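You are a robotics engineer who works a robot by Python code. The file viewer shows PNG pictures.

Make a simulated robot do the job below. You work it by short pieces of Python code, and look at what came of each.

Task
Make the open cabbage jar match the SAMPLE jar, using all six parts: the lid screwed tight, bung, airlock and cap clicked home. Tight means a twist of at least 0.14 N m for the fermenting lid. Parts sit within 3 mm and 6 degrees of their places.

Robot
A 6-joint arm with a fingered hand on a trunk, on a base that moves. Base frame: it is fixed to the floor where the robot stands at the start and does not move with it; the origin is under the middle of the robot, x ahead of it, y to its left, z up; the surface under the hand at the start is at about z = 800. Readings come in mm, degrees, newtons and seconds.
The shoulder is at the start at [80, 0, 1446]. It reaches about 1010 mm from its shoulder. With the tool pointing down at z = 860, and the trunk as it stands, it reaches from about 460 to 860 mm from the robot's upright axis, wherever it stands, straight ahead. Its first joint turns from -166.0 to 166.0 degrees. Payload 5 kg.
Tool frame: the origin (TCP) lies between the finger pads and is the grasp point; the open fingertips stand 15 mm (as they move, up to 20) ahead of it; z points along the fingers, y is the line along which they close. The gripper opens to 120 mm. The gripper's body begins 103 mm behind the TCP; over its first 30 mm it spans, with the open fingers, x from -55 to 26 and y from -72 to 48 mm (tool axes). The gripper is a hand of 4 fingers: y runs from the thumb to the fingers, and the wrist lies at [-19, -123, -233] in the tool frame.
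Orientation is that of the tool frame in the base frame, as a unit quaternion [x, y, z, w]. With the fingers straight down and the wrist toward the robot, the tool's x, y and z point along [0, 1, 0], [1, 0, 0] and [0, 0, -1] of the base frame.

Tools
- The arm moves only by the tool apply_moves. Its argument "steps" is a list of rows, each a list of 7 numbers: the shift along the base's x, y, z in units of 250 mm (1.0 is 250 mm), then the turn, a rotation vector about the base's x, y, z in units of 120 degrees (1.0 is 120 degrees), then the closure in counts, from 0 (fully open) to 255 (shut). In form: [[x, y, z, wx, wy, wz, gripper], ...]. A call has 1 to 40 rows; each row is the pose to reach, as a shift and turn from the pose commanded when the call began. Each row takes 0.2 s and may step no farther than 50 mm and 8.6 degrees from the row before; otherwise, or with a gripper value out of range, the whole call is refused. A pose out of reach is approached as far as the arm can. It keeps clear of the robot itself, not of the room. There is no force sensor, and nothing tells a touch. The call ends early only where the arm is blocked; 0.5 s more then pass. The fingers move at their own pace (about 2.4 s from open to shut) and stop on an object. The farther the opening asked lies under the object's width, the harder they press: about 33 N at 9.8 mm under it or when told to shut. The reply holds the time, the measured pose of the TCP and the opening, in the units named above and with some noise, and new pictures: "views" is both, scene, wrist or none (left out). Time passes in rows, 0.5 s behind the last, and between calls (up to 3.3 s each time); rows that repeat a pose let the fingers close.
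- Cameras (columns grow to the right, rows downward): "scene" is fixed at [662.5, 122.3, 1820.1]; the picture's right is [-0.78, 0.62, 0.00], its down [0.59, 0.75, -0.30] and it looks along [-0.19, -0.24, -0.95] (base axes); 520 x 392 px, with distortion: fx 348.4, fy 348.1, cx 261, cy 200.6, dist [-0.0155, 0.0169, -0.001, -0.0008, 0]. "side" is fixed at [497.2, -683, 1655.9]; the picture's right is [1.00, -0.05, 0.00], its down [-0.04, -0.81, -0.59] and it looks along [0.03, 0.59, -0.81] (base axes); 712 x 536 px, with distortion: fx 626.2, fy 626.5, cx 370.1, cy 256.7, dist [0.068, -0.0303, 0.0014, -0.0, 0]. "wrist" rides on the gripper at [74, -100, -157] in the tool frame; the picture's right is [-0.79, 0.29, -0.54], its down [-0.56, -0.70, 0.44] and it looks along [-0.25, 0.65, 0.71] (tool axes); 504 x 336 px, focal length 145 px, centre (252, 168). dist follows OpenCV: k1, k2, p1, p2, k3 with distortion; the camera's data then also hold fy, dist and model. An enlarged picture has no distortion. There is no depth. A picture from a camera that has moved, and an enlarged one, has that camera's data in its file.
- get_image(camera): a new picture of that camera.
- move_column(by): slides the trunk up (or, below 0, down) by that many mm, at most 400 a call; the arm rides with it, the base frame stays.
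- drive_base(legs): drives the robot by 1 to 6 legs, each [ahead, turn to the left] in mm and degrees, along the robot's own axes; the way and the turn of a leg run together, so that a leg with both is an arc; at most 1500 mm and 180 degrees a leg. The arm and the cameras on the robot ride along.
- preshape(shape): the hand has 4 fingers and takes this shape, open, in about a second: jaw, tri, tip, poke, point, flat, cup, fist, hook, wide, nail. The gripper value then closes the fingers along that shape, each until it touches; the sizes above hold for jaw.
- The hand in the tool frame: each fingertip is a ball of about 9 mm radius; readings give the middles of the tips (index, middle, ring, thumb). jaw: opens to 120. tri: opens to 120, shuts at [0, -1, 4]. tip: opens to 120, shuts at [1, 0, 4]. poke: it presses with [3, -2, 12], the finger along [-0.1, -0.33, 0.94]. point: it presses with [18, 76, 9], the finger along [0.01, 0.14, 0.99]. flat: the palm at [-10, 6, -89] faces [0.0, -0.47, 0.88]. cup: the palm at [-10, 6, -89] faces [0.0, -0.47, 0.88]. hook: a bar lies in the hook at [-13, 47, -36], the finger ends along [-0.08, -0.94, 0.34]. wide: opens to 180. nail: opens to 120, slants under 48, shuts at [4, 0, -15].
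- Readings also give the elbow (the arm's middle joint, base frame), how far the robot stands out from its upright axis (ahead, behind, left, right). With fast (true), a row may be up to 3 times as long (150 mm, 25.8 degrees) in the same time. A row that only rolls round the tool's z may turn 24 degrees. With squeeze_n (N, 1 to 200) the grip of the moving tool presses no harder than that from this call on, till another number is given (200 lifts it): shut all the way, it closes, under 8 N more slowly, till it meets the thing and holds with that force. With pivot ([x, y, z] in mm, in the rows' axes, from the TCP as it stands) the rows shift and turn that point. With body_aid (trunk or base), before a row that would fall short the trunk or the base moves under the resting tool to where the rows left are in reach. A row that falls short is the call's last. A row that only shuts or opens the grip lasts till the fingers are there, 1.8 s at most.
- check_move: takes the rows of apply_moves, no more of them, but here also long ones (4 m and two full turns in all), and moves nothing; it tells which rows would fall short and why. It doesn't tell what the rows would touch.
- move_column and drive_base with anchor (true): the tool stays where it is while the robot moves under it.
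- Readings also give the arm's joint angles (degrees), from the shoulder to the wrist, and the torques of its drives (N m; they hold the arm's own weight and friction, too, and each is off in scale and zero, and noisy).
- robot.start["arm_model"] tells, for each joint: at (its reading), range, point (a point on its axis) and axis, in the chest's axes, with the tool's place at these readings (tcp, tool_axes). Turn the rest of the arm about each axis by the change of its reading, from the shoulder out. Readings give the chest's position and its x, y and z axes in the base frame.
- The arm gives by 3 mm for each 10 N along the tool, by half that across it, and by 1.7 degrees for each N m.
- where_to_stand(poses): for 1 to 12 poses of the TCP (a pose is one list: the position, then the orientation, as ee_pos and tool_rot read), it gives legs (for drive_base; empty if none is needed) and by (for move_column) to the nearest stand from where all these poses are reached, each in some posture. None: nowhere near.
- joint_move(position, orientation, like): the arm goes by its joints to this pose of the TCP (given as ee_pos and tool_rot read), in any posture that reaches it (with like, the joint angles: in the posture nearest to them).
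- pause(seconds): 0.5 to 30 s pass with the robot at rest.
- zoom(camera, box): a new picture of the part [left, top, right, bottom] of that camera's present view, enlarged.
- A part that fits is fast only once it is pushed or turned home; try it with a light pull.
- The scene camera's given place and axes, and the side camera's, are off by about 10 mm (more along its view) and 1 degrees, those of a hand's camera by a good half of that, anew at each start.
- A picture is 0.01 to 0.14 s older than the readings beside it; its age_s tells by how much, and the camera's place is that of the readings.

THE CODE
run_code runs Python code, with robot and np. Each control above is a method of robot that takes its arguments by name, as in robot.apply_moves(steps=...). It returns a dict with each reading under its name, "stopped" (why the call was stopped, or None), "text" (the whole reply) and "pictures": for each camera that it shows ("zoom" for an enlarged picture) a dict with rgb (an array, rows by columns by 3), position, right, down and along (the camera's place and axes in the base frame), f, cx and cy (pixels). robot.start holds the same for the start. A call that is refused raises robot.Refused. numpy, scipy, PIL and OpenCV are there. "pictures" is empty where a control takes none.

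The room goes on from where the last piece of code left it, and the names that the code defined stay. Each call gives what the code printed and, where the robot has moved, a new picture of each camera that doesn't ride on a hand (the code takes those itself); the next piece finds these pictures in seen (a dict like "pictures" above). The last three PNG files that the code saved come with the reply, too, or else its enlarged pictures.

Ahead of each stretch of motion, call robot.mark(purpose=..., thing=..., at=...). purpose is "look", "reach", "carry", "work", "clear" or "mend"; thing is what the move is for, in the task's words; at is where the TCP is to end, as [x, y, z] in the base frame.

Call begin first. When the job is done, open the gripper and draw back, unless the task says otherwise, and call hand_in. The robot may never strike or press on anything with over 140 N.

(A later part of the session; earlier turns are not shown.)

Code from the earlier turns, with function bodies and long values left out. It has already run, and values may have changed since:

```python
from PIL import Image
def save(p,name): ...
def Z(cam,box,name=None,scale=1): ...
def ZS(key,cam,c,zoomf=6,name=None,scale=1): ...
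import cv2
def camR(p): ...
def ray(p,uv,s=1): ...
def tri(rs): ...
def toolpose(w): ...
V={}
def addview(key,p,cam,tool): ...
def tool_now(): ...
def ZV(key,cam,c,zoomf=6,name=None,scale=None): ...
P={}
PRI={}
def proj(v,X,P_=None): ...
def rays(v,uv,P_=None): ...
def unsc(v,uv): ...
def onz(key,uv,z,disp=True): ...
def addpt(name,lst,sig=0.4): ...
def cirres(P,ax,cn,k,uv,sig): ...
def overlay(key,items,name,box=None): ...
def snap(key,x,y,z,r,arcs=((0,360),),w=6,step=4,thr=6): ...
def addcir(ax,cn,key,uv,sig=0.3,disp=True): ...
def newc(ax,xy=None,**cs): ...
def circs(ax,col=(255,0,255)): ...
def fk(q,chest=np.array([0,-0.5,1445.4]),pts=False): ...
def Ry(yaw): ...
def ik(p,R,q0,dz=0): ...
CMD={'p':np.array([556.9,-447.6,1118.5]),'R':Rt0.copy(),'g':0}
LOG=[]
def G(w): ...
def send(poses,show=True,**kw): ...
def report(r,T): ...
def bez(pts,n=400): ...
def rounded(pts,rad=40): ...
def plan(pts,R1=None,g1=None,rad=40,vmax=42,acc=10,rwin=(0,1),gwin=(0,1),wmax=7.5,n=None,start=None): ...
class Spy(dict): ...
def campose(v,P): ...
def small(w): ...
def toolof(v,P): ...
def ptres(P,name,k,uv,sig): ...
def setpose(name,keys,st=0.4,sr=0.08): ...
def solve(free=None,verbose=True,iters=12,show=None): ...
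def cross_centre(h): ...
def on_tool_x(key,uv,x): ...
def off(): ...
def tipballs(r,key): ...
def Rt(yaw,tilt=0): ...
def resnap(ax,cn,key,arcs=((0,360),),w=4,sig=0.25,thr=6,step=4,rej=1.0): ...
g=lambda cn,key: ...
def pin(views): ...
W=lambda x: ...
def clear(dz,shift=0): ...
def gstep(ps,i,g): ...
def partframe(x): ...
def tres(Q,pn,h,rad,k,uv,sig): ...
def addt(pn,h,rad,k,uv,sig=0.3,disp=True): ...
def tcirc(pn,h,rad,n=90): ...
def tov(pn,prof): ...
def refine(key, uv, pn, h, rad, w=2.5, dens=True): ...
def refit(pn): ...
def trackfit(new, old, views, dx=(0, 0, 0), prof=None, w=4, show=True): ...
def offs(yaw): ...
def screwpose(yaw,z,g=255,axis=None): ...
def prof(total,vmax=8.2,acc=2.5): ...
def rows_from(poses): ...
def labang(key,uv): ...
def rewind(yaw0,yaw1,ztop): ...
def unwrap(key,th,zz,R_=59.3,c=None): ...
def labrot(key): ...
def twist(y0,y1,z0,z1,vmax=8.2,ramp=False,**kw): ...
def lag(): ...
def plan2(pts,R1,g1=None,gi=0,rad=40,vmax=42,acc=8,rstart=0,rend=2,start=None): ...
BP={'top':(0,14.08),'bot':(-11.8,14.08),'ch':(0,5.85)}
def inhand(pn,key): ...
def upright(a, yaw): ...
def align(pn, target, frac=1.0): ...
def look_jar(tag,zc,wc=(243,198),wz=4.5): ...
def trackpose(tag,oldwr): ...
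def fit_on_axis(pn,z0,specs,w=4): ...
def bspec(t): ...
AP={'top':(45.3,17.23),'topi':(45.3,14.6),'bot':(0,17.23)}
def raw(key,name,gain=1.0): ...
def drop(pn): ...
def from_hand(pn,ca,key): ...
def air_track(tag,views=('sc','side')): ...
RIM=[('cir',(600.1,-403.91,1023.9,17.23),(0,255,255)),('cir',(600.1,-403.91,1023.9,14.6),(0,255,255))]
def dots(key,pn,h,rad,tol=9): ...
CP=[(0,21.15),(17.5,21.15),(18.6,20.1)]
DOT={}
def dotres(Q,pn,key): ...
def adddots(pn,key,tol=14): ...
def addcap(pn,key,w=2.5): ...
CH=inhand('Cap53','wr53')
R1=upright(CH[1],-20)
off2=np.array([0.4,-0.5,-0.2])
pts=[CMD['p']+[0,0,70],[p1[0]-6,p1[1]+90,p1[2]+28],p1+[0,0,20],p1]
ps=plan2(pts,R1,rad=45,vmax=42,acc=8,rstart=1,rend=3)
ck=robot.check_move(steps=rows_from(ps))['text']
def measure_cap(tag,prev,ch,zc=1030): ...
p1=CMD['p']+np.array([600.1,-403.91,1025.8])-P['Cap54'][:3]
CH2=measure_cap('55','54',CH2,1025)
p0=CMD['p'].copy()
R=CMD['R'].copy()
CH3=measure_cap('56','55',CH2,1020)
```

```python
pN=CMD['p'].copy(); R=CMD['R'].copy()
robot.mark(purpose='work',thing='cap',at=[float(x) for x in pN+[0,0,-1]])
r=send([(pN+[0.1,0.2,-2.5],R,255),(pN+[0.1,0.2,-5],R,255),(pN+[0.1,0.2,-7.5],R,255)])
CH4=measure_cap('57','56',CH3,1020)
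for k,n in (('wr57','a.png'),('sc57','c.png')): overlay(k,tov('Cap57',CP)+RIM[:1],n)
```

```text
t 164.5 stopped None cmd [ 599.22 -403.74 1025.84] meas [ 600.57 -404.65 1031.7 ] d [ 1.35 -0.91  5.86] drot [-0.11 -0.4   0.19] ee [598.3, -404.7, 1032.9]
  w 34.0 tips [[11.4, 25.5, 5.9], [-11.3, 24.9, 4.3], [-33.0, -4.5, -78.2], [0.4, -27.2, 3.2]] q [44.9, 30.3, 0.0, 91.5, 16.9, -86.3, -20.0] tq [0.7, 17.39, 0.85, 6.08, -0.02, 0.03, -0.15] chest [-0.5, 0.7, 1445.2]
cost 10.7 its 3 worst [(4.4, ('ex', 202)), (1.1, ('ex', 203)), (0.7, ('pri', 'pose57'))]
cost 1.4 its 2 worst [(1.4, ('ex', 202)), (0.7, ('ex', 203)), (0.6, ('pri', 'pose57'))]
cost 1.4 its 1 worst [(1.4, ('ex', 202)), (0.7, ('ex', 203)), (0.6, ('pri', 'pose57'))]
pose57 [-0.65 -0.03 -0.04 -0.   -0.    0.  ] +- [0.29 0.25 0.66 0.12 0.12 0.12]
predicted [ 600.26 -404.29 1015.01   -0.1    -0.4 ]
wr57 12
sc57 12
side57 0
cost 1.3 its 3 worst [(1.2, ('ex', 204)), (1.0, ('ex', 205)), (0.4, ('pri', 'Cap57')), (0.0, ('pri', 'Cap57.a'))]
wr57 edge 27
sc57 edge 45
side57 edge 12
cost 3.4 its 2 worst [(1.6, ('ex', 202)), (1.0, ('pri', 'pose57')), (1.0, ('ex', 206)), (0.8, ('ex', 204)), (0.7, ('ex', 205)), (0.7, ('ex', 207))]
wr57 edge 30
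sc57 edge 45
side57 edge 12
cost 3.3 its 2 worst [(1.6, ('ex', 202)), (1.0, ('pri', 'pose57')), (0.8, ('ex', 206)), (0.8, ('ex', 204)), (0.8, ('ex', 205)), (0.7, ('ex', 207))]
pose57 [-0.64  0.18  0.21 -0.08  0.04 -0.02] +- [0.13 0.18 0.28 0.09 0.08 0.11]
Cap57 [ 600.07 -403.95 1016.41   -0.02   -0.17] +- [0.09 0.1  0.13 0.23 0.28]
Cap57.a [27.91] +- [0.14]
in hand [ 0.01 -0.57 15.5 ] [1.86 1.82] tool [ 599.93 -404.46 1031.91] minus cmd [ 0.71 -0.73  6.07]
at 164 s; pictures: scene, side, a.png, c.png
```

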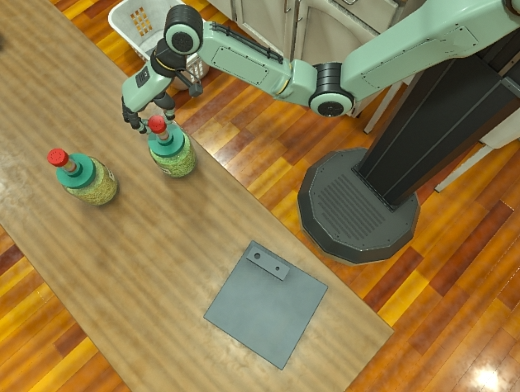

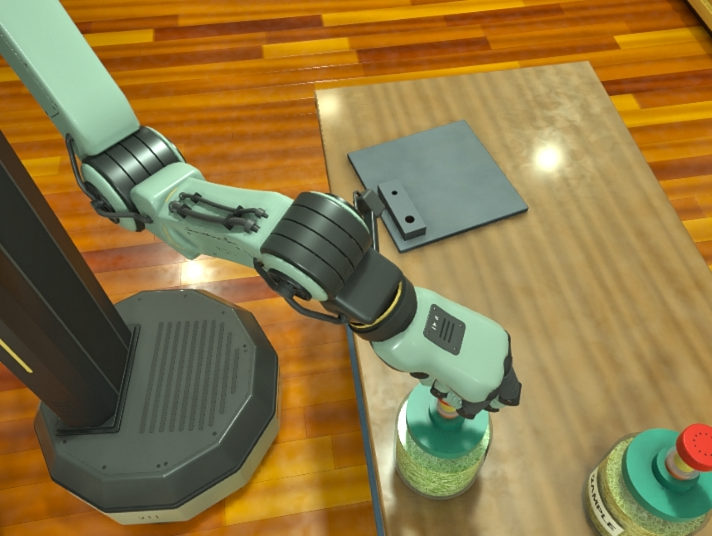

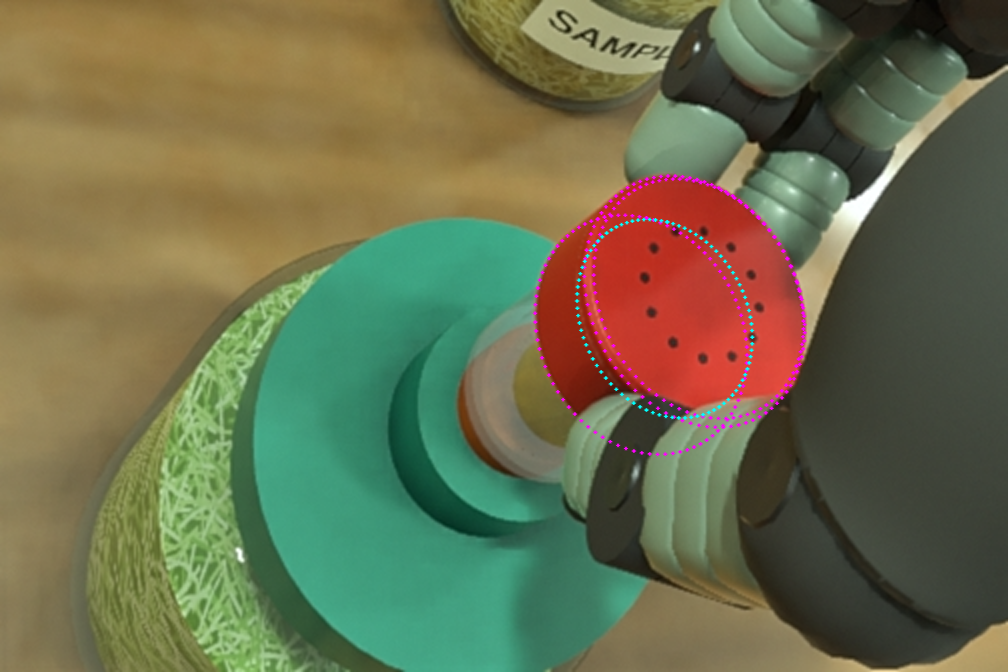

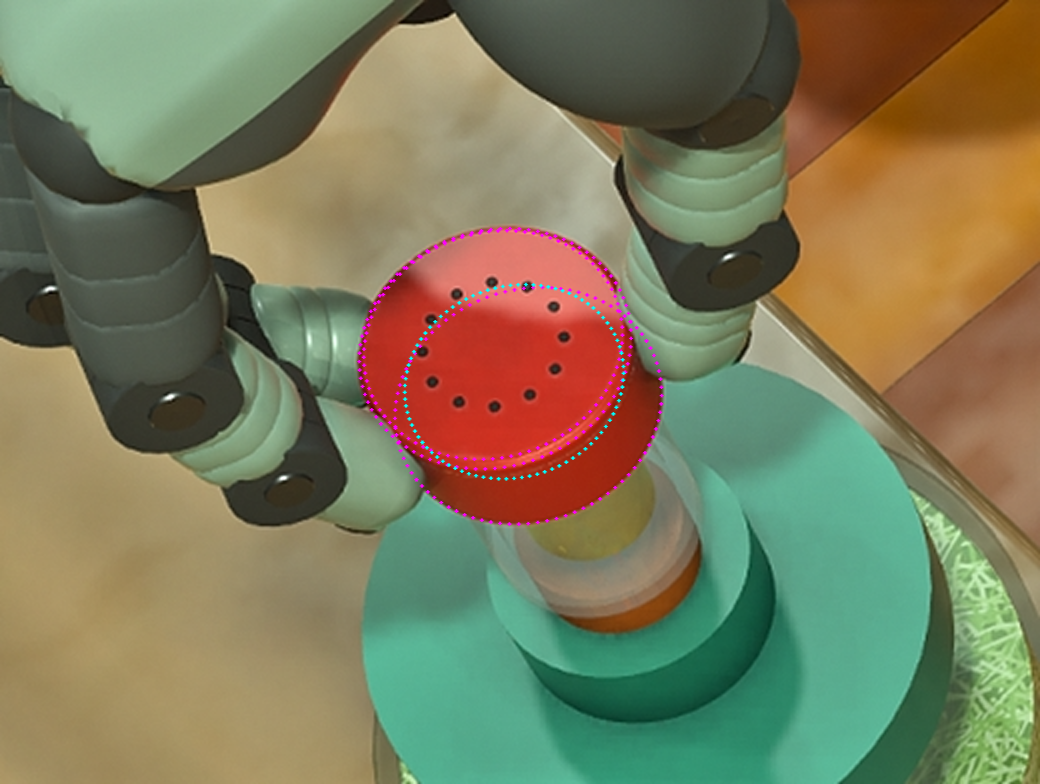

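```python
pN=CMD['p'].copy(); R=CMD['R'].copy()
robot.mark(purpose='work',thing='cap',at=[float(pN[0]),float(pN[1]),1033.5])
r=send([(np.r_[pN[:2],z],R,255) for z in (1030,1034,1036.5)])
CH5=measure_cap('58','57',CH4,1020)
for k,n in (('wr58','a.png'),('sc58','c.png')): overlay(k,tov('Cap58',CP)+RIM[:1],n)
```

```text
t 165.5 stopped None cmd [ 599.22 -403.74 1036.5 ] meas [ 599.52 -404.44 1036.38] d [ 0.31 -0.7  -0.12] drot [ 0.06 -0.08  0.15] ee [599.5, -403.5, 1035.9]
  w 33.9 tips [[11.5, 24.8, 4.9], [-11.3, 24.9, 4.3], [-33.0, -4.5, -78.2], [0.4, -27.2, 3.2]] q [44.8, 30.5, 0.0, 92.1, 16.8, -87.3, -19.7] tq [0.91, 24.45, 2.02, 10.88, 0.63, 1.15, 0.02] chest [1.2, -1.2, 1445.7]
cost 8.3 its 3 worst [(3.8, ('ex', 209)), (1.2, ('ex', 210)), (1.0, ('pri', 'pose58'))]
cost 2.6 its 2 worst [(1.8, ('ex', 209)), (1.0, ('pri', 'pose58')), (0.9, ('ex', 210))]
cost 2.3 its 2 worst [(1.7, ('ex', 209)), (1.0, ('pri', 'pose58')), (0.8, ('ex', 210))]
pose58 [ 0.26  0.91 -0.4   0.02 -0.01  0.  ] +- [0.29 0.26 0.67 0.12 0.12 0.12]
predicted [ 599.85 -402.96 1020.48    0.24    0.1 ]
wr58 12
sc58 12
side58 0
cost 29.7 its 5 worst [(6.1, ('ex', 211)), (4.6, ('ex', 212)), (0.5, ('pri', 'Cap58')), (0.0, ('pri', 'Cap58.a'))]
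wr58 edge 27
sc58 edge 45
side58 edge 18
cost 4.8 its 3 worst [(1.9, ('ex', 209)), (1.6, ('pri', 'pose58')), (1.0, ('ex', 211)), (0.8, ('ex', 214)), (0.7, ('ex', 213)), (0.7, ('ex', 215))]
wr58 edge 27
sc58 edge 45
side58 edge 18
cost 4.8 its 1 worst [(1.9, ('ex', 209)), (1.6, ('pri', 'pose58')), (1.0, ('ex', 211)), (0.8, ('ex', 214)), (0.7, ('ex', 213)), (0.6, ('ex', 215))]
pose58 [ 0.38  1.13 -0.59 -0.11  0.01  0.01] +- [0.13 0.18 0.29 0.08 0.07 0.11]
Cap58 [ 600.06 -403.   1019.27   -0.65   -0.08] +- [0.09 0.11 0.13 0.24 0.28]
Cap58.a [27.89] +- [0.14]
in hand [-0.21 -0.43 16.52] [2.51 1.36] tool [ 599.9  -403.31 1035.8 ] minus cmd [ 0.69  0.42 -0.7 ]
at 165 s; pictures: scene, side, a.png, c.png
```

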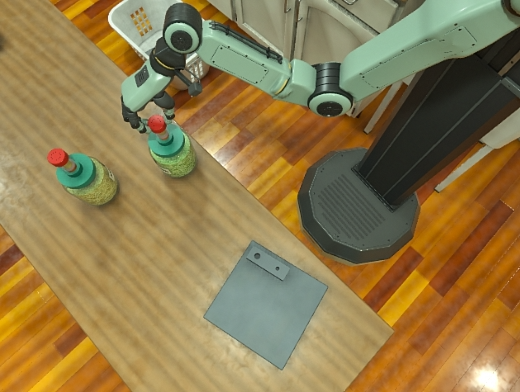

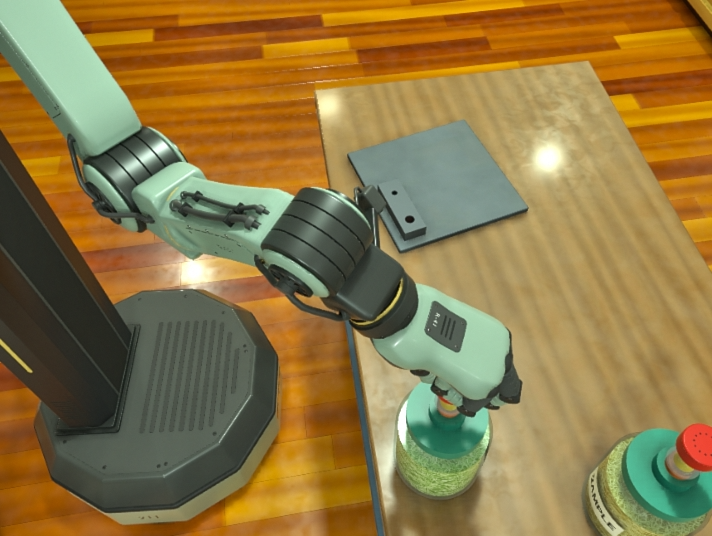

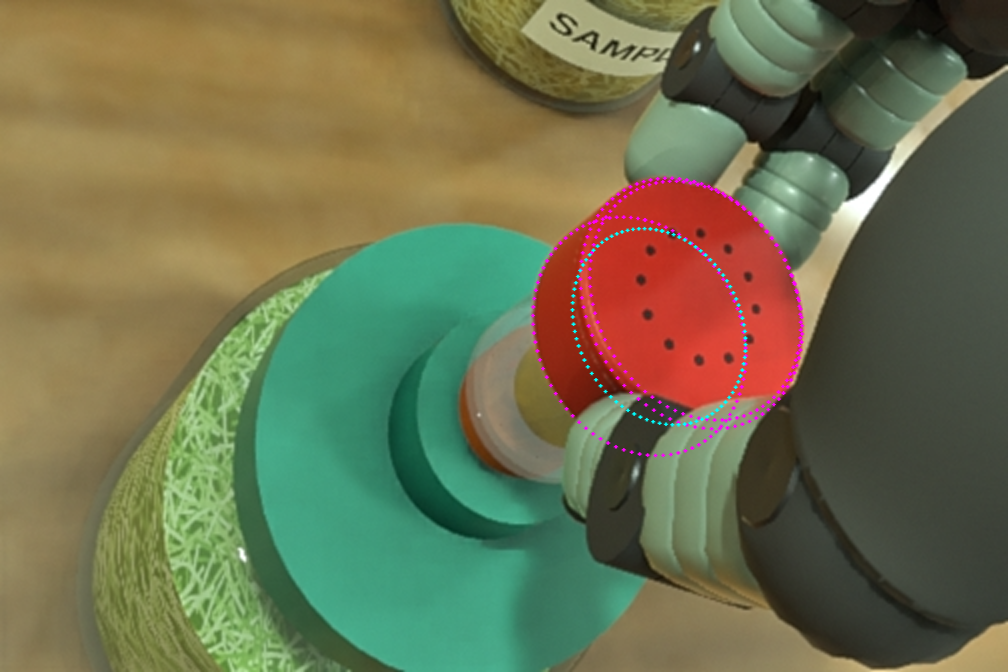

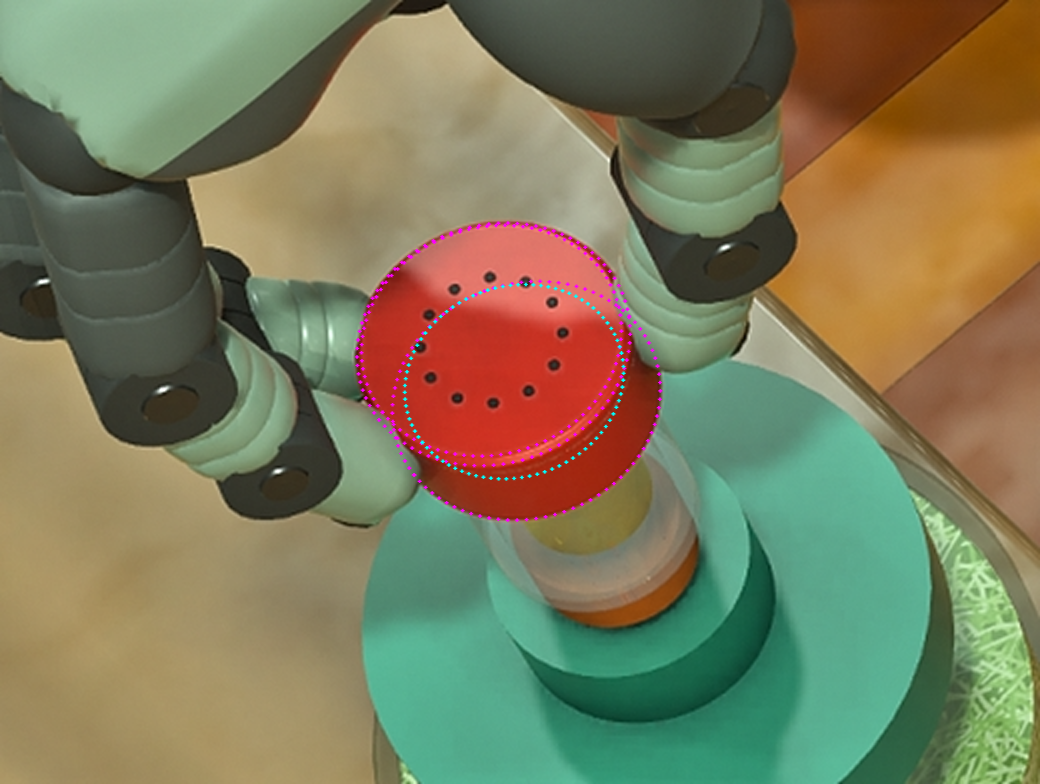

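```python
def sbs(keys,box,name,sc=3):
    ims=[]
    for k in keys:
        im=np.asarray(V[k]['rgb']).astype(np.uint8); l,t,r_,b=box; ims.append(cv2.resize(im[t:b,l:r_],None,fx=sc,fy=sc,interpolation=cv2.INTER_CUBIC))
    Image.fromarray(np.concatenate(ims,1)).save(name)
sbs(['sc57','sc58'],(225,215,400,375),'a.png',3.5)
sbs(['side57','side58'],(200,330,470,536),'b.png',2.4)
sbs(['wr57','wr58'],(170,120,320,290),'c.png',4)
print(BP,AP,P['Bg35'],P['AirF'],P['LidF'])
for c,rr,T in LOG[-22:]: print(rr['t'],c['p'],T[1]-c['p'],rr['joint torques'],rr['grip_width'])
```

```text
{'top': (0, 14.08), 'bot': (-11.8, 14.08), 'ch': (0, 5.85)} {'top': (45.3, 17.23), 'topi': (45.3, 14.6), 'bot': (0, 17.23)} [ 600.11 -403.9   977.84    0.01    0.  ] [ 600.1  -403.91  978.56    0.     -0.  ] [ 600.13 -403.93  948.77   -0.03   -0.02]
122.3 [ 600.32 -405.17 1026.97] [-1.02 -0.32 -0.93] [0.65, 23.37, 1.6, 11.3, 0.56, 1.23, 0.04] 25.7
123.8 [ 602.2  -402.99 1017.86] [0.88 0.57 1.38] [0.1, 23.12, 1.66, 10.97, 0.55, 1.26, -0.04] 25.7
125.7 [ 600.95 -403.39 1009.86] [ 1.16 -0.19  0.87] [0.91, 23.58, 1.68, 10.93, 0.47, 1.27, -0.03] 25.8
127.7 [ 600.85 -403.39  992.86] [-0.59 -0.82  7.52] [-0.9, 16.21, 1.78, 6.03, 0.11, -0.11, -0.02] 22.7
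129.0 [ 600.85 -403.39 1003.86] [ 0.89 -0.22 -1.6 ] [0.48, 27.73, 1.41, 13.64, 1.15, 1.98, 0.11] 22.6
130.7 [ 600.85 -403.39 1000.86] [ 1.17 -0.28  1.22] [0.69, 23.16, 1.56, 10.61, 0.5, 1.15, 0.02] 51.3
135.2 [776.37  35.73 857.61] [ 0.8   1.06 -0.32] [0.49, 23.78, 1.98, 12.05, -0.04, 1.38, -0.03] 40.4
137.9 [776.37  35.73 857.61] [0.89 0.49 1.75] [0.33, 22.77, 1.77, 11.23, 0.05, 1.12, 0.02] 12.6
139.6 [776.37  35.73 897.61] [ 0.01  0.83 -1.  ] [0.49, 23.89, 1.6, 12.63, 0.06, 1.15, 0.0] 12.9
143.9 [ 599.61 -404.31 1080.96] [ 0.56 -0.13 -0.26] [-0.16, 24.4, 2.04, 10.09, 0.32, 1.22, -0.1] 11.8
144.8 [ 599.36 -402.68 1074.69] [-0.03 -0.1  -0.37] [0.62, 24.12, 2.12, 10.16, 0.62, 1.22, 0.09] 11.8
146.4 [ 599.96 -403.38 1042.19] [-0.64 -0.11 -0.14] [0.48, 23.91, 1.78, 10.9, 0.51, 1.22, -0.02] 11.8
147.9 [ 599.96 -403.38 1042.19] [-0.6  -0.21  0.05] [0.58, 23.67, 1.48, 10.52, 0.53, 1.2, -0.03] 22.0
152.0 [559.29 108.2  860.46] [ 0.56  1.71 -0.48] [0.81, 11.51, 1.97, 12.17, 0.26, 1.34, -0.13] 54.0
153.5 [557.94 107.78 829.28] [ 0.95 -0.34 -0.4 ] [0.5, 10.57, 1.48, 11.4, 0.24, 1.19, -0.09] 54.0
155.8 [557.94 107.78 829.28] [ 1.11 -1.36  0.13] [0.39, 11.69, 2.08, 11.45, 0.23, 1.21, -0.03] 33.0
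157.3 [557.94 107.78 869.28] [ 0.1   0.16 -0.73] [0.98, 12.74, 1.39, 11.52, 0.34, 1.15, -0.03] 33.3
161.6 [ 599.51 -403.73 1052.25] [ 1.41  0.53 -0.94] [0.25, 24.53, 2.08, 10.33, 0.53, 1.32, 0.03] 33.3
162.5 [ 598.72 -404.39 1043.34] [ 1.36 -0.44 -1.13] [0.29, 24.13, 1.69, 10.75, 0.64, 1.19, -0.02] 33.3
163.5 [ 599.12 -403.94 1033.34] [-0.26 -1.08  1.34] [0.94, 22.03, 1.6, 9.71, 0.46, 1.0, -0.03] 33.2
164.5 [ 599.22 -403.74 1025.84] [ 1.35 -0.91  5.86] [0.7, 17.39, 0.85, 6.08, -0.02, 0.03, -0.15] 34.0
165.5 [ 599.22 -403.74 1036.5 ] [ 0.31 -0.7  -0.12] [0.91, 24.45, 2.02, 10.88, 0.63, 1.15, 0.02] 33.9
at 165 s; pictures: a.png, b.png, c.png
```

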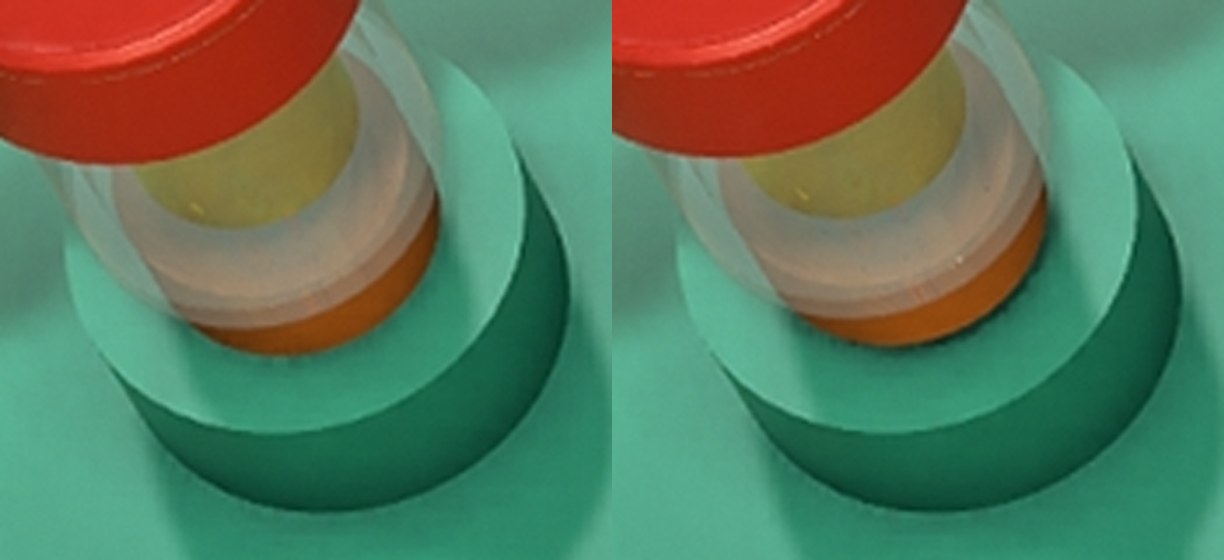

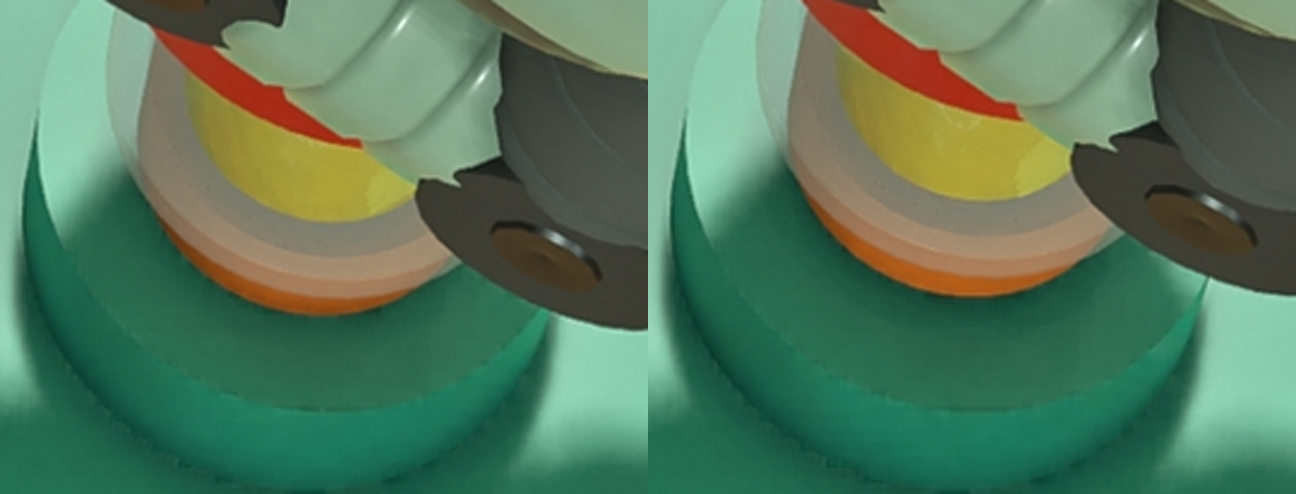

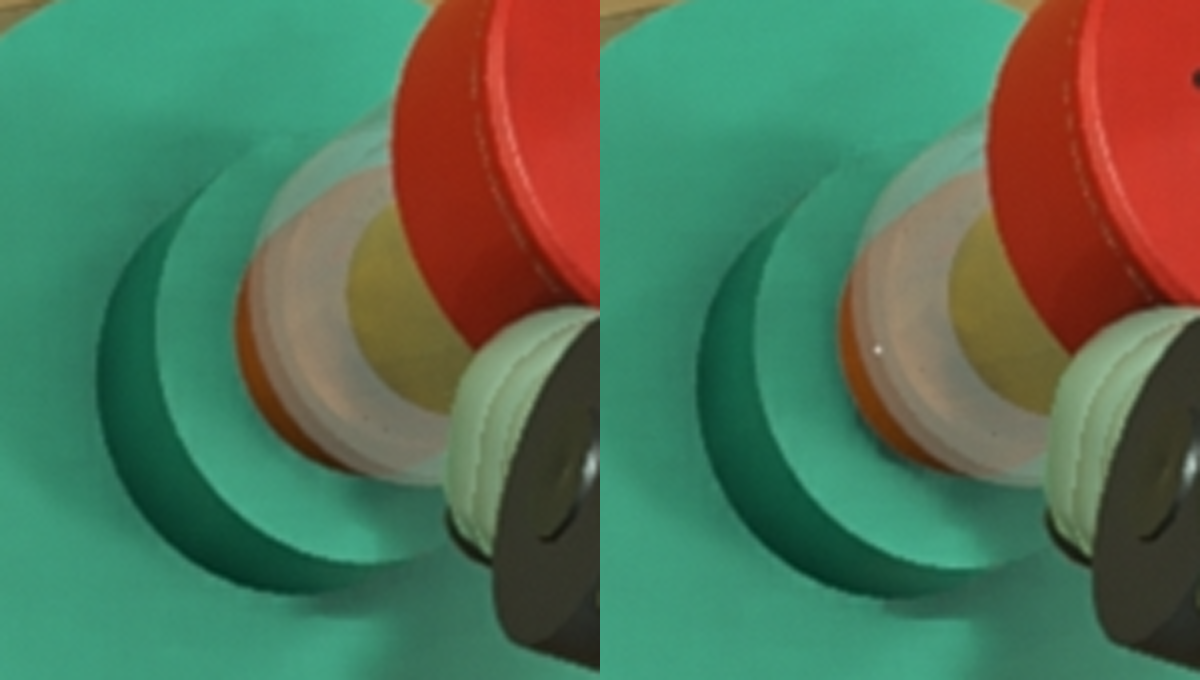

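```python
for c,rr,T in LOG[-36:-21]: print(rr['t'],c['p'],T[1]-c['p'],rr['joint torques'],rr['grip_width'])
def facing(key,pn,h,rad,thr=0.25,n=37):
    v=V[key]; Rc,o=campose(v,P); X=tcirc(pn,h,rad,n)[:n-1]; Rp,c=partframe(P[pn]); nn=X-(c+Rp[:,2]*h); nn/=np.linalg.norm(nn,axis=1,keepdims=True)
    d=o-X; d-=np.outer(d@Rp[:,2],Rp[:,2]); d/=np.linalg.norm(d,axis=1,keepdims=True)
    return proj(v,X[(nn*d).sum(1)>thr])
def fitring(pn,x0,rad,keys,thr=0.75):
    P[pn]=np.array(x0,float); PRI[pn]=(P[pn].copy(),np.array([2,2,4,0.3,0.3]))
    for w in (3,2,1.5):
        for k in keys:
            uv=refine(k,facing(k,pn,0,rad,thr),pn,0,rad,w=w)
            if len(uv)>=3: addt(pn,0,rad,k,uv,0.3,disp=False)
        solve(free={pn},verbose=w==1.5)
for tag,dz,dy in (('57',0,0),('58',2.8,0.4)):
    ks=['sc'+tag,'side'+tag,'wr'+tag]
    fitring('BgB'+tag,[600.1,-403.9+dy,966.2+dz,0,0],14.1,ks)
    fitring('AiB'+tag,[600.1,-403.9+dy,977.7+dz,0,0],17.25,ks)
    fitring('FlB'+tag,[599.4,-405.7+dy,982.2+dz,0,0],11,ks,0.5)
for k,n in (('wr58','a.png'),('side58','b.png'),('sc58','c.png')): overlay(k,tov('BgB58',[(0,14.1)])+tov('AiB58',[(0,17.25)])+tov('FlB58',[(0,11)]),n)
```

```text
85.1 [ 601.04 -404.82  963.54] [ 0.68 -1.46  0.76] [1.41, 26.65, 1.48, 9.29, -1.38, -0.21, -0.06] 63.1
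91.4 [594.01 -14.01 846.23] [-0.15  0.5  -0.38] [-0.09, 13.79, 1.73, 11.69, 0.7, 1.16, 0.01] 44.1
93.1 [593.71 -14.21 846.83] [-0.4  -0.6   0.41] [1.04, 13.29, 1.37, 10.88, 0.53, 0.8, -0.01] 23.5
94.2 [593.71 -14.21 848.33] [ 1.4   0.46 -0.56] [0.42, 14.61, 1.47, 11.97, 0.82, 1.03, 0.04] 23.8
95.1 [593.71 -14.21 852.33] [-0.45 -0.21 -0.06] [0.17, 14.47, 2.2, 11.76, 0.77, 0.92, 0.07] 23.2
100.0 [ 598.99 -403.01 1003.53] [ 0.57  1.24 -0.89] [-0.08, 22.39, 2.03, 11.77, 0.57, 1.27, -0.02] 23.6
101.7 [ 598.87 -403.7   984.9 ] [ 1.01 -0.12  0.66] [0.88, 21.01, 1.74, 11.08, 0.39, 1.11, -0.06] 23.6
103.0 [ 598.87 -403.55  978.9 ] [0.05 0.94 2.57] [0.93, 22.8, 1.37, 10.75, 0.38, 1.6, -0.04] 22.3
104.3 [ 599.07 -403.55  972.9 ] [1.46 0.04 7.52] [1.18, 16.32, 1.06, 6.74, -0.48, 0.65, -0.09] 22.2
107.5 [ 628.36 -415.22 1000.2 ] [ 0.11 -0.57 -0.5 ] [0.31, 25.57, 1.93, 11.68, 0.62, 1.28, -0.01] 41.4
109.4 [ 629.56 -414.62  984.2 ] [ 1.84 -0.05  7.7 ] [0.02, 16.9, 1.35, 5.42, -0.39, -0.05, -0.1] 40.4
113.7 [572.33  46.89 857.1 ] [ 0.67 -0.18 -0.62] [0.27, 11.76, 2.0, 12.25, -0.08, 1.29, 0.03] 54.6
115.8 [571.63  47.19 857.1 ] [ 1.32  0.14 -0.95] [0.49, 11.12, 1.41, 11.07, -0.07, 1.21, -0.06] 29.9
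117.4 [571.63  47.19 862.1 ] [ 1.24 -0.37 -0.03] [0.12, 12.24, 1.67, 12.31, 0.02, 1.27, -0.08] 28.9
122.3 [ 600.32 -405.17 1026.97] [-1.02 -0.32 -0.93] [0.65, 23.37, 1.6, 11.3, 0.56, 1.23, 0.04] 25.7
cost 0.3 its 2 worst [(0.5, ('ex', 216)), (0.5, ('ex', 218)), (0.4, ('ex', 217)), (0.1, ('pri', 'BgB57'))]
cost 0.3 its 1 worst [(0.5, ('ex', 216)), (0.5, ('ex', 218)), (0.3, ('ex', 217)), (0.1, ('pri', 'BgB57'))]
cost 0.3 its 1 worst [(0.5, ('ex', 216)), (0.5, ('ex', 218)), (0.4, ('ex', 217)), (0.1, ('pri', 'BgB57'))]
BgB57 [ 600.23 -403.98  965.98   -0.01    0.  ] +- [0.18 0.1  0.21 0.3  0.3 ]
cost 2.5 its 2 worst [(2.2, ('ex', 221)), (0.4, ('ex', 219)), (0.3, ('ex', 220)), (0.1, ('pri', 'AiB57'))]
cost 0.1 its 2 worst [(0.3, ('ex', 221)), (0.3, ('ex', 219)), (0.2, ('ex', 220)), (0.1, ('pri', 'AiB57'))]
cost 0.1 its 1 worst [(0.3, ('ex', 221)), (0.3, ('ex', 219)), (0.2, ('ex', 220)), (0.1, ('pri', 'AiB57'))]
AiB57 [ 600.03 -403.95  977.54    0.     -0.  ] +- [0.18 0.11 0.21 0.3  0.3 ]
cost 0.2 its 2 worst [(0.4, ('ex', 223)), (0.3, ('ex', 222)), (0.3, ('ex', 224)), (0.1, ('pri', 'FlB57'))]
cost 0.2 its 1 worst [(0.3, ('ex', 222)), (0.3, ('ex', 224)), (0.3, ('ex', 223)), (0.1, ('pri', 'FlB57'))]
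cost 0.2 its 1 worst [(0.3, ('ex', 222)), (0.3, ('ex', 224)), (0.3, ('ex', 223)), (0.1, ('pri', 'FlB57'))]
FlB57 [ 599.35 -405.66  982.     -0.     -0.  ] +- [0.14 0.11 0.2  0.3  0.3 ]
cost 0.2 its 2 worst [(0.6, ('ex', 227)), (0.3, ('ex', 225)), (0.2, ('ex', 226)), (0.1, ('pri', 'BgB58'))]
cost 0.2 its 1 worst [(0.6, ('ex', 227)), (0.3, ('ex', 225)), (0.1, ('ex', 226)), (0.1, ('pri', 'BgB58'))]
cost 0.2 its 1 worst [(0.6, ('ex', 227)), (0.2, ('ex', 225)), (0.2, ('ex', 226)), (0.1, ('pri', 'BgB58'))]
BgB58 [ 600.08 -403.5   968.77   -0.     -0.  ] +- [0.18 0.1  0.21 0.3  0.3 ]
cost 1.0 its 2 worst [(1.4, ('ex', 230)), (0.3, ('ex', 228)), (0.2, ('ex', 229)), (0.1, ('pri', 'AiB58'))]
cost 0.1 its 2 worst [(0.3, ('ex', 230)), (0.2, ('ex', 229)), (0.2, ('ex', 228)), (0.1, ('pri', 'AiB58'))]
cost 0.1 its 1 worst [(0.3, ('ex', 230)), (0.3, ('ex', 229)), (0.2, ('ex', 228)), (0.1, ('pri', 'AiB58'))]
AiB58 [ 600.   -403.35  980.39    0.     -0.  ] +- [0.18 0.11 0.21 0.3  0.3 ]
cost 0.1 its 2 worst [(0.3, ('ex', 231)), (0.2, ('ex', 232)), (0.2, ('ex', 233)), (0.1, ('pri', 'FlB58'))]
cost 0.1 its 1 worst [(0.3, ('ex', 231)), (0.3, ('ex', 232)), (0.2, ('ex', 233)), (0.1, ('pri', 'FlB58'))]
cost 0.1 its 1 worst [(0.3, ('ex', 231)), (0.2, ('ex', 232)), (0.2, ('ex', 233)), (0.1, ('pri', 'FlB58'))]
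FlB58 [ 599.35 -405.07  984.83   -0.     -0.  ] +- [0.14 0.11 0.2  0.3  0.3 ]
at 165 s; pictures: a.png, b.png, c.png
```

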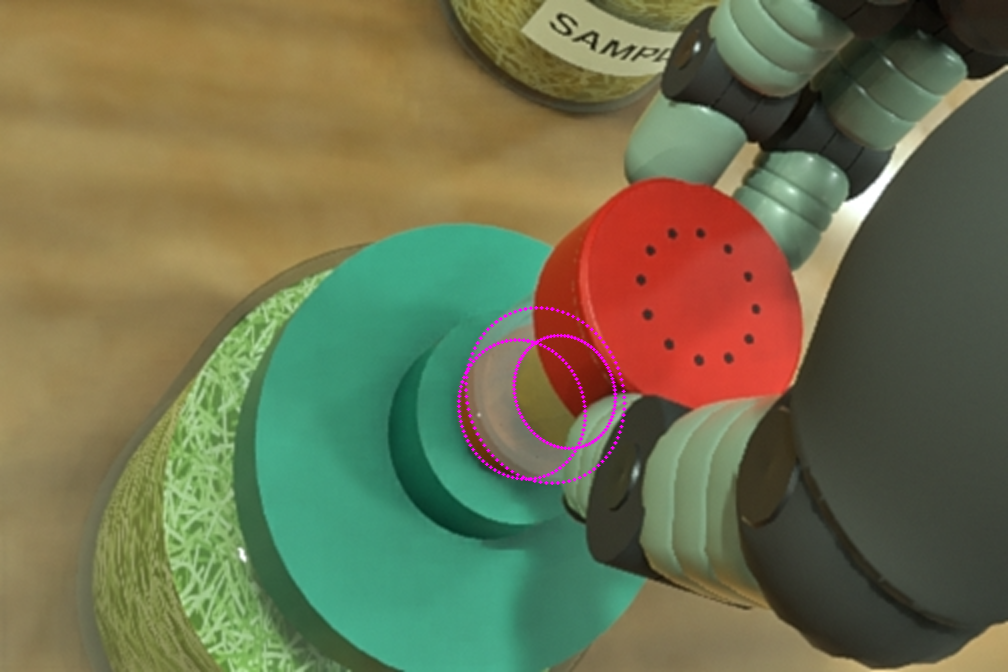

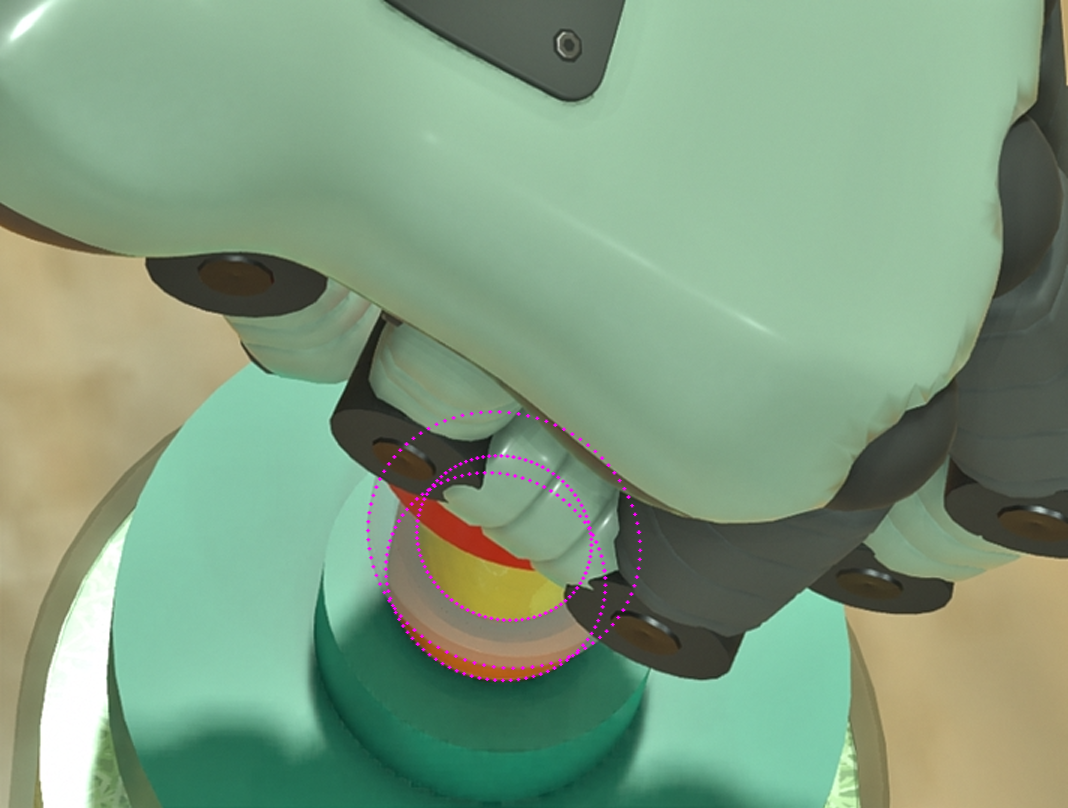

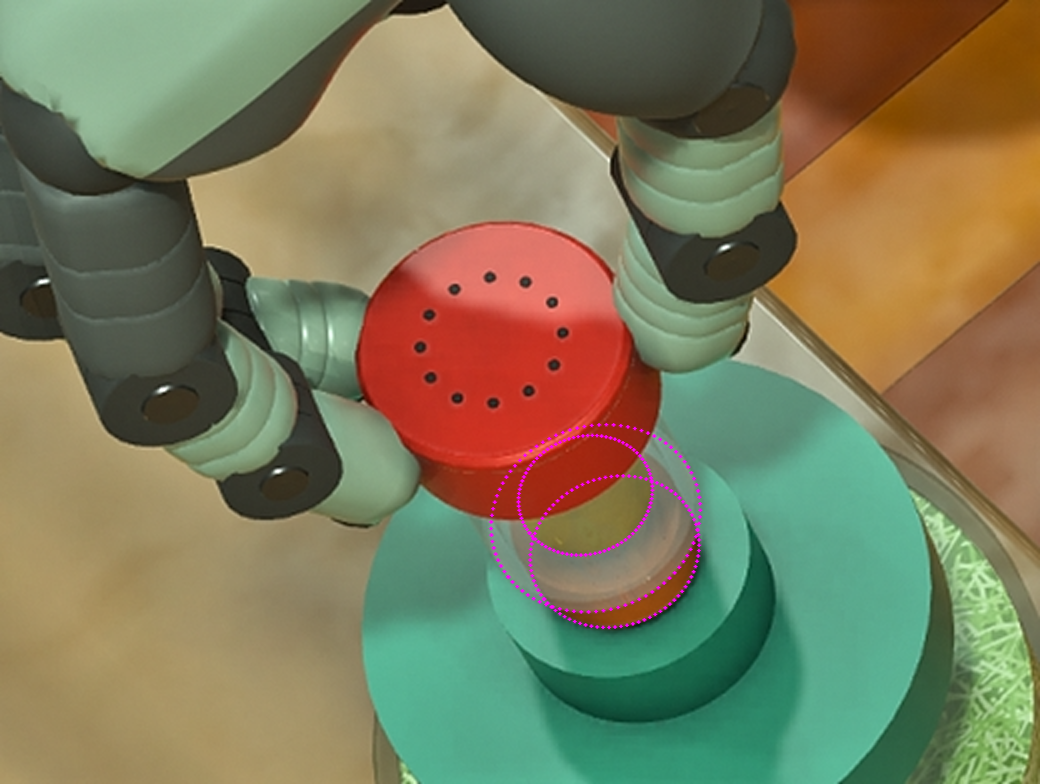

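```python
pN=CMD['p'].copy(); R=CMD['R'].copy()
robot.mark(purpose='mend',thing='bung',at=[float(pN[0]),float(pN[1]),1031.5])
r=send([(np.r_[pN[:2],z],R,255) for z in (1034,1031.5,1029,1026,1023)],squeeze_n=20)
CH6=measure_cap('59','58',CH4,1020)
def stack(tag,dz=0,dy=0):
    ks=['sc'+tag,'side'+tag,'wr'+tag]
    import io,contextlib
    with contextlib.redirect_stdout(io.StringIO()):
        fitring('BgB'+tag,[600.1,-403.9+dy,966.2+dz,0,0],14.1,ks)
        fitring('AiB'+tag,[600.1,-403.9+dy,977.7+dz,0,0],17.25,ks)
        fitring('FlB'+tag,[599.4,-405.7+dy,982.2+dz,0,0],11,ks,0.5)
    for n in ('BgB','AiB','FlB'): print(n,P[n+tag][:3])
stack('59')
sbs(['sc57','sc59'],(225,215,400,375),'a.png',3.5)
sbs(['side57','side59'],(200,330,470,536),'b.png',2.4)
overlay('wr59',tov('Cap59',CP)+tov('BgB59',[(0,14.1)])+tov('FlB59',[(0,11)]),'c.png')
```

```text
t 166.8 stopped None cmd [ 599.22 -403.74 1023.  ] meas [ 599.43 -403.29 1031.69] d [0.22 0.44 8.69] drot [-0.21 -0.56  0.21] ee [599.4, -403.6, 1030.8]
  w 33.6 tips [[10.9, 26.0, 4.0], [-11.9, 24.9, 4.3], [-33.0, -4.5, -78.2], [-0.2, -26.5, 3.3]] q [44.8, 30.0, 0.0, 91.7, 16.9, -86.0, -20.0] tq [-0.15, 14.59, 1.72, 5.03, -0.17, -0.45, -0.23] chest [-0.7, 0.3, 1445.9]
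cost 13.1 its 3 worst [(4.9, ('ex', 234)), (1.3, ('ex', 235)), (0.5, ('pri', 'pose59'))]
cost 1.7 its 2 worst [(1.6, ('ex', 234)), (0.8, ('ex', 235)), (0.3, ('pri', 'pose59'))]
cost 1.6 its 2 worst [(1.6, ('ex', 234)), (0.8, ('ex', 235)), (0.3, ('pri', 'pose59'))]
pose59 [-0.13 -0.19 -0.17 -0.   -0.01 -0.  ] +- [0.3  0.25 0.66 0.12 0.12 0.12]
predicted [ 599.5  -402.98 1016.01   -0.04   -0.37]
wr59 12
sc59 12
side59 0
cost 19.4 its 4 worst [(4.9, ('ex', 236)), (3.8, ('ex', 237)), (0.3, ('pri', 'Cap59')), (0.1, ('pri', 'Cap59.a'))]
wr59 edge 27
sc59 edge 45
side59 edge 12
cost 5.1 its 2 worst [(1.8, ('ex', 234)), (1.7, ('ex', 238)), (1.1, ('ex', 239)), (1.0, ('pri', 'pose59')), (0.9, ('ex', 236)), (0.6, ('ex', 237))]
wr59 edge 27
sc59 edge 45
side59 edge 12
cost 3.9 its 2 worst [(1.8, ('ex', 234)), (1.1, ('ex', 238)), (1.0, ('pri', 'pose59')), (0.9, ('ex', 236)), (0.9, ('ex', 239)), (0.6, ('ex', 237))]
pose59 [-0.02 -0.02 -0.32 -0.11  0.01 -0.02] +- [0.13 0.18 0.28 0.09 0.08 0.11]
Cap59 [ 599.99 -403.46 1016.21   -0.1     0.09] +- [0.09 0.1  0.13 0.23 0.28]
Cap59.a [27.33] +- [0.14]
in hand [-0.43  0.01 15.15] [1.96 2.24] tool [ 599.42 -403.31 1031.36] minus cmd [0.2  0.42 8.36]
BgB [ 600.03 -403.55  965.82]
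AiB [ 599.88 -403.5   977.33]
FlB [ 599.39 -405.3   981.77]
at 167 s; pictures: scene, side, a.png, b.png, c.png
```

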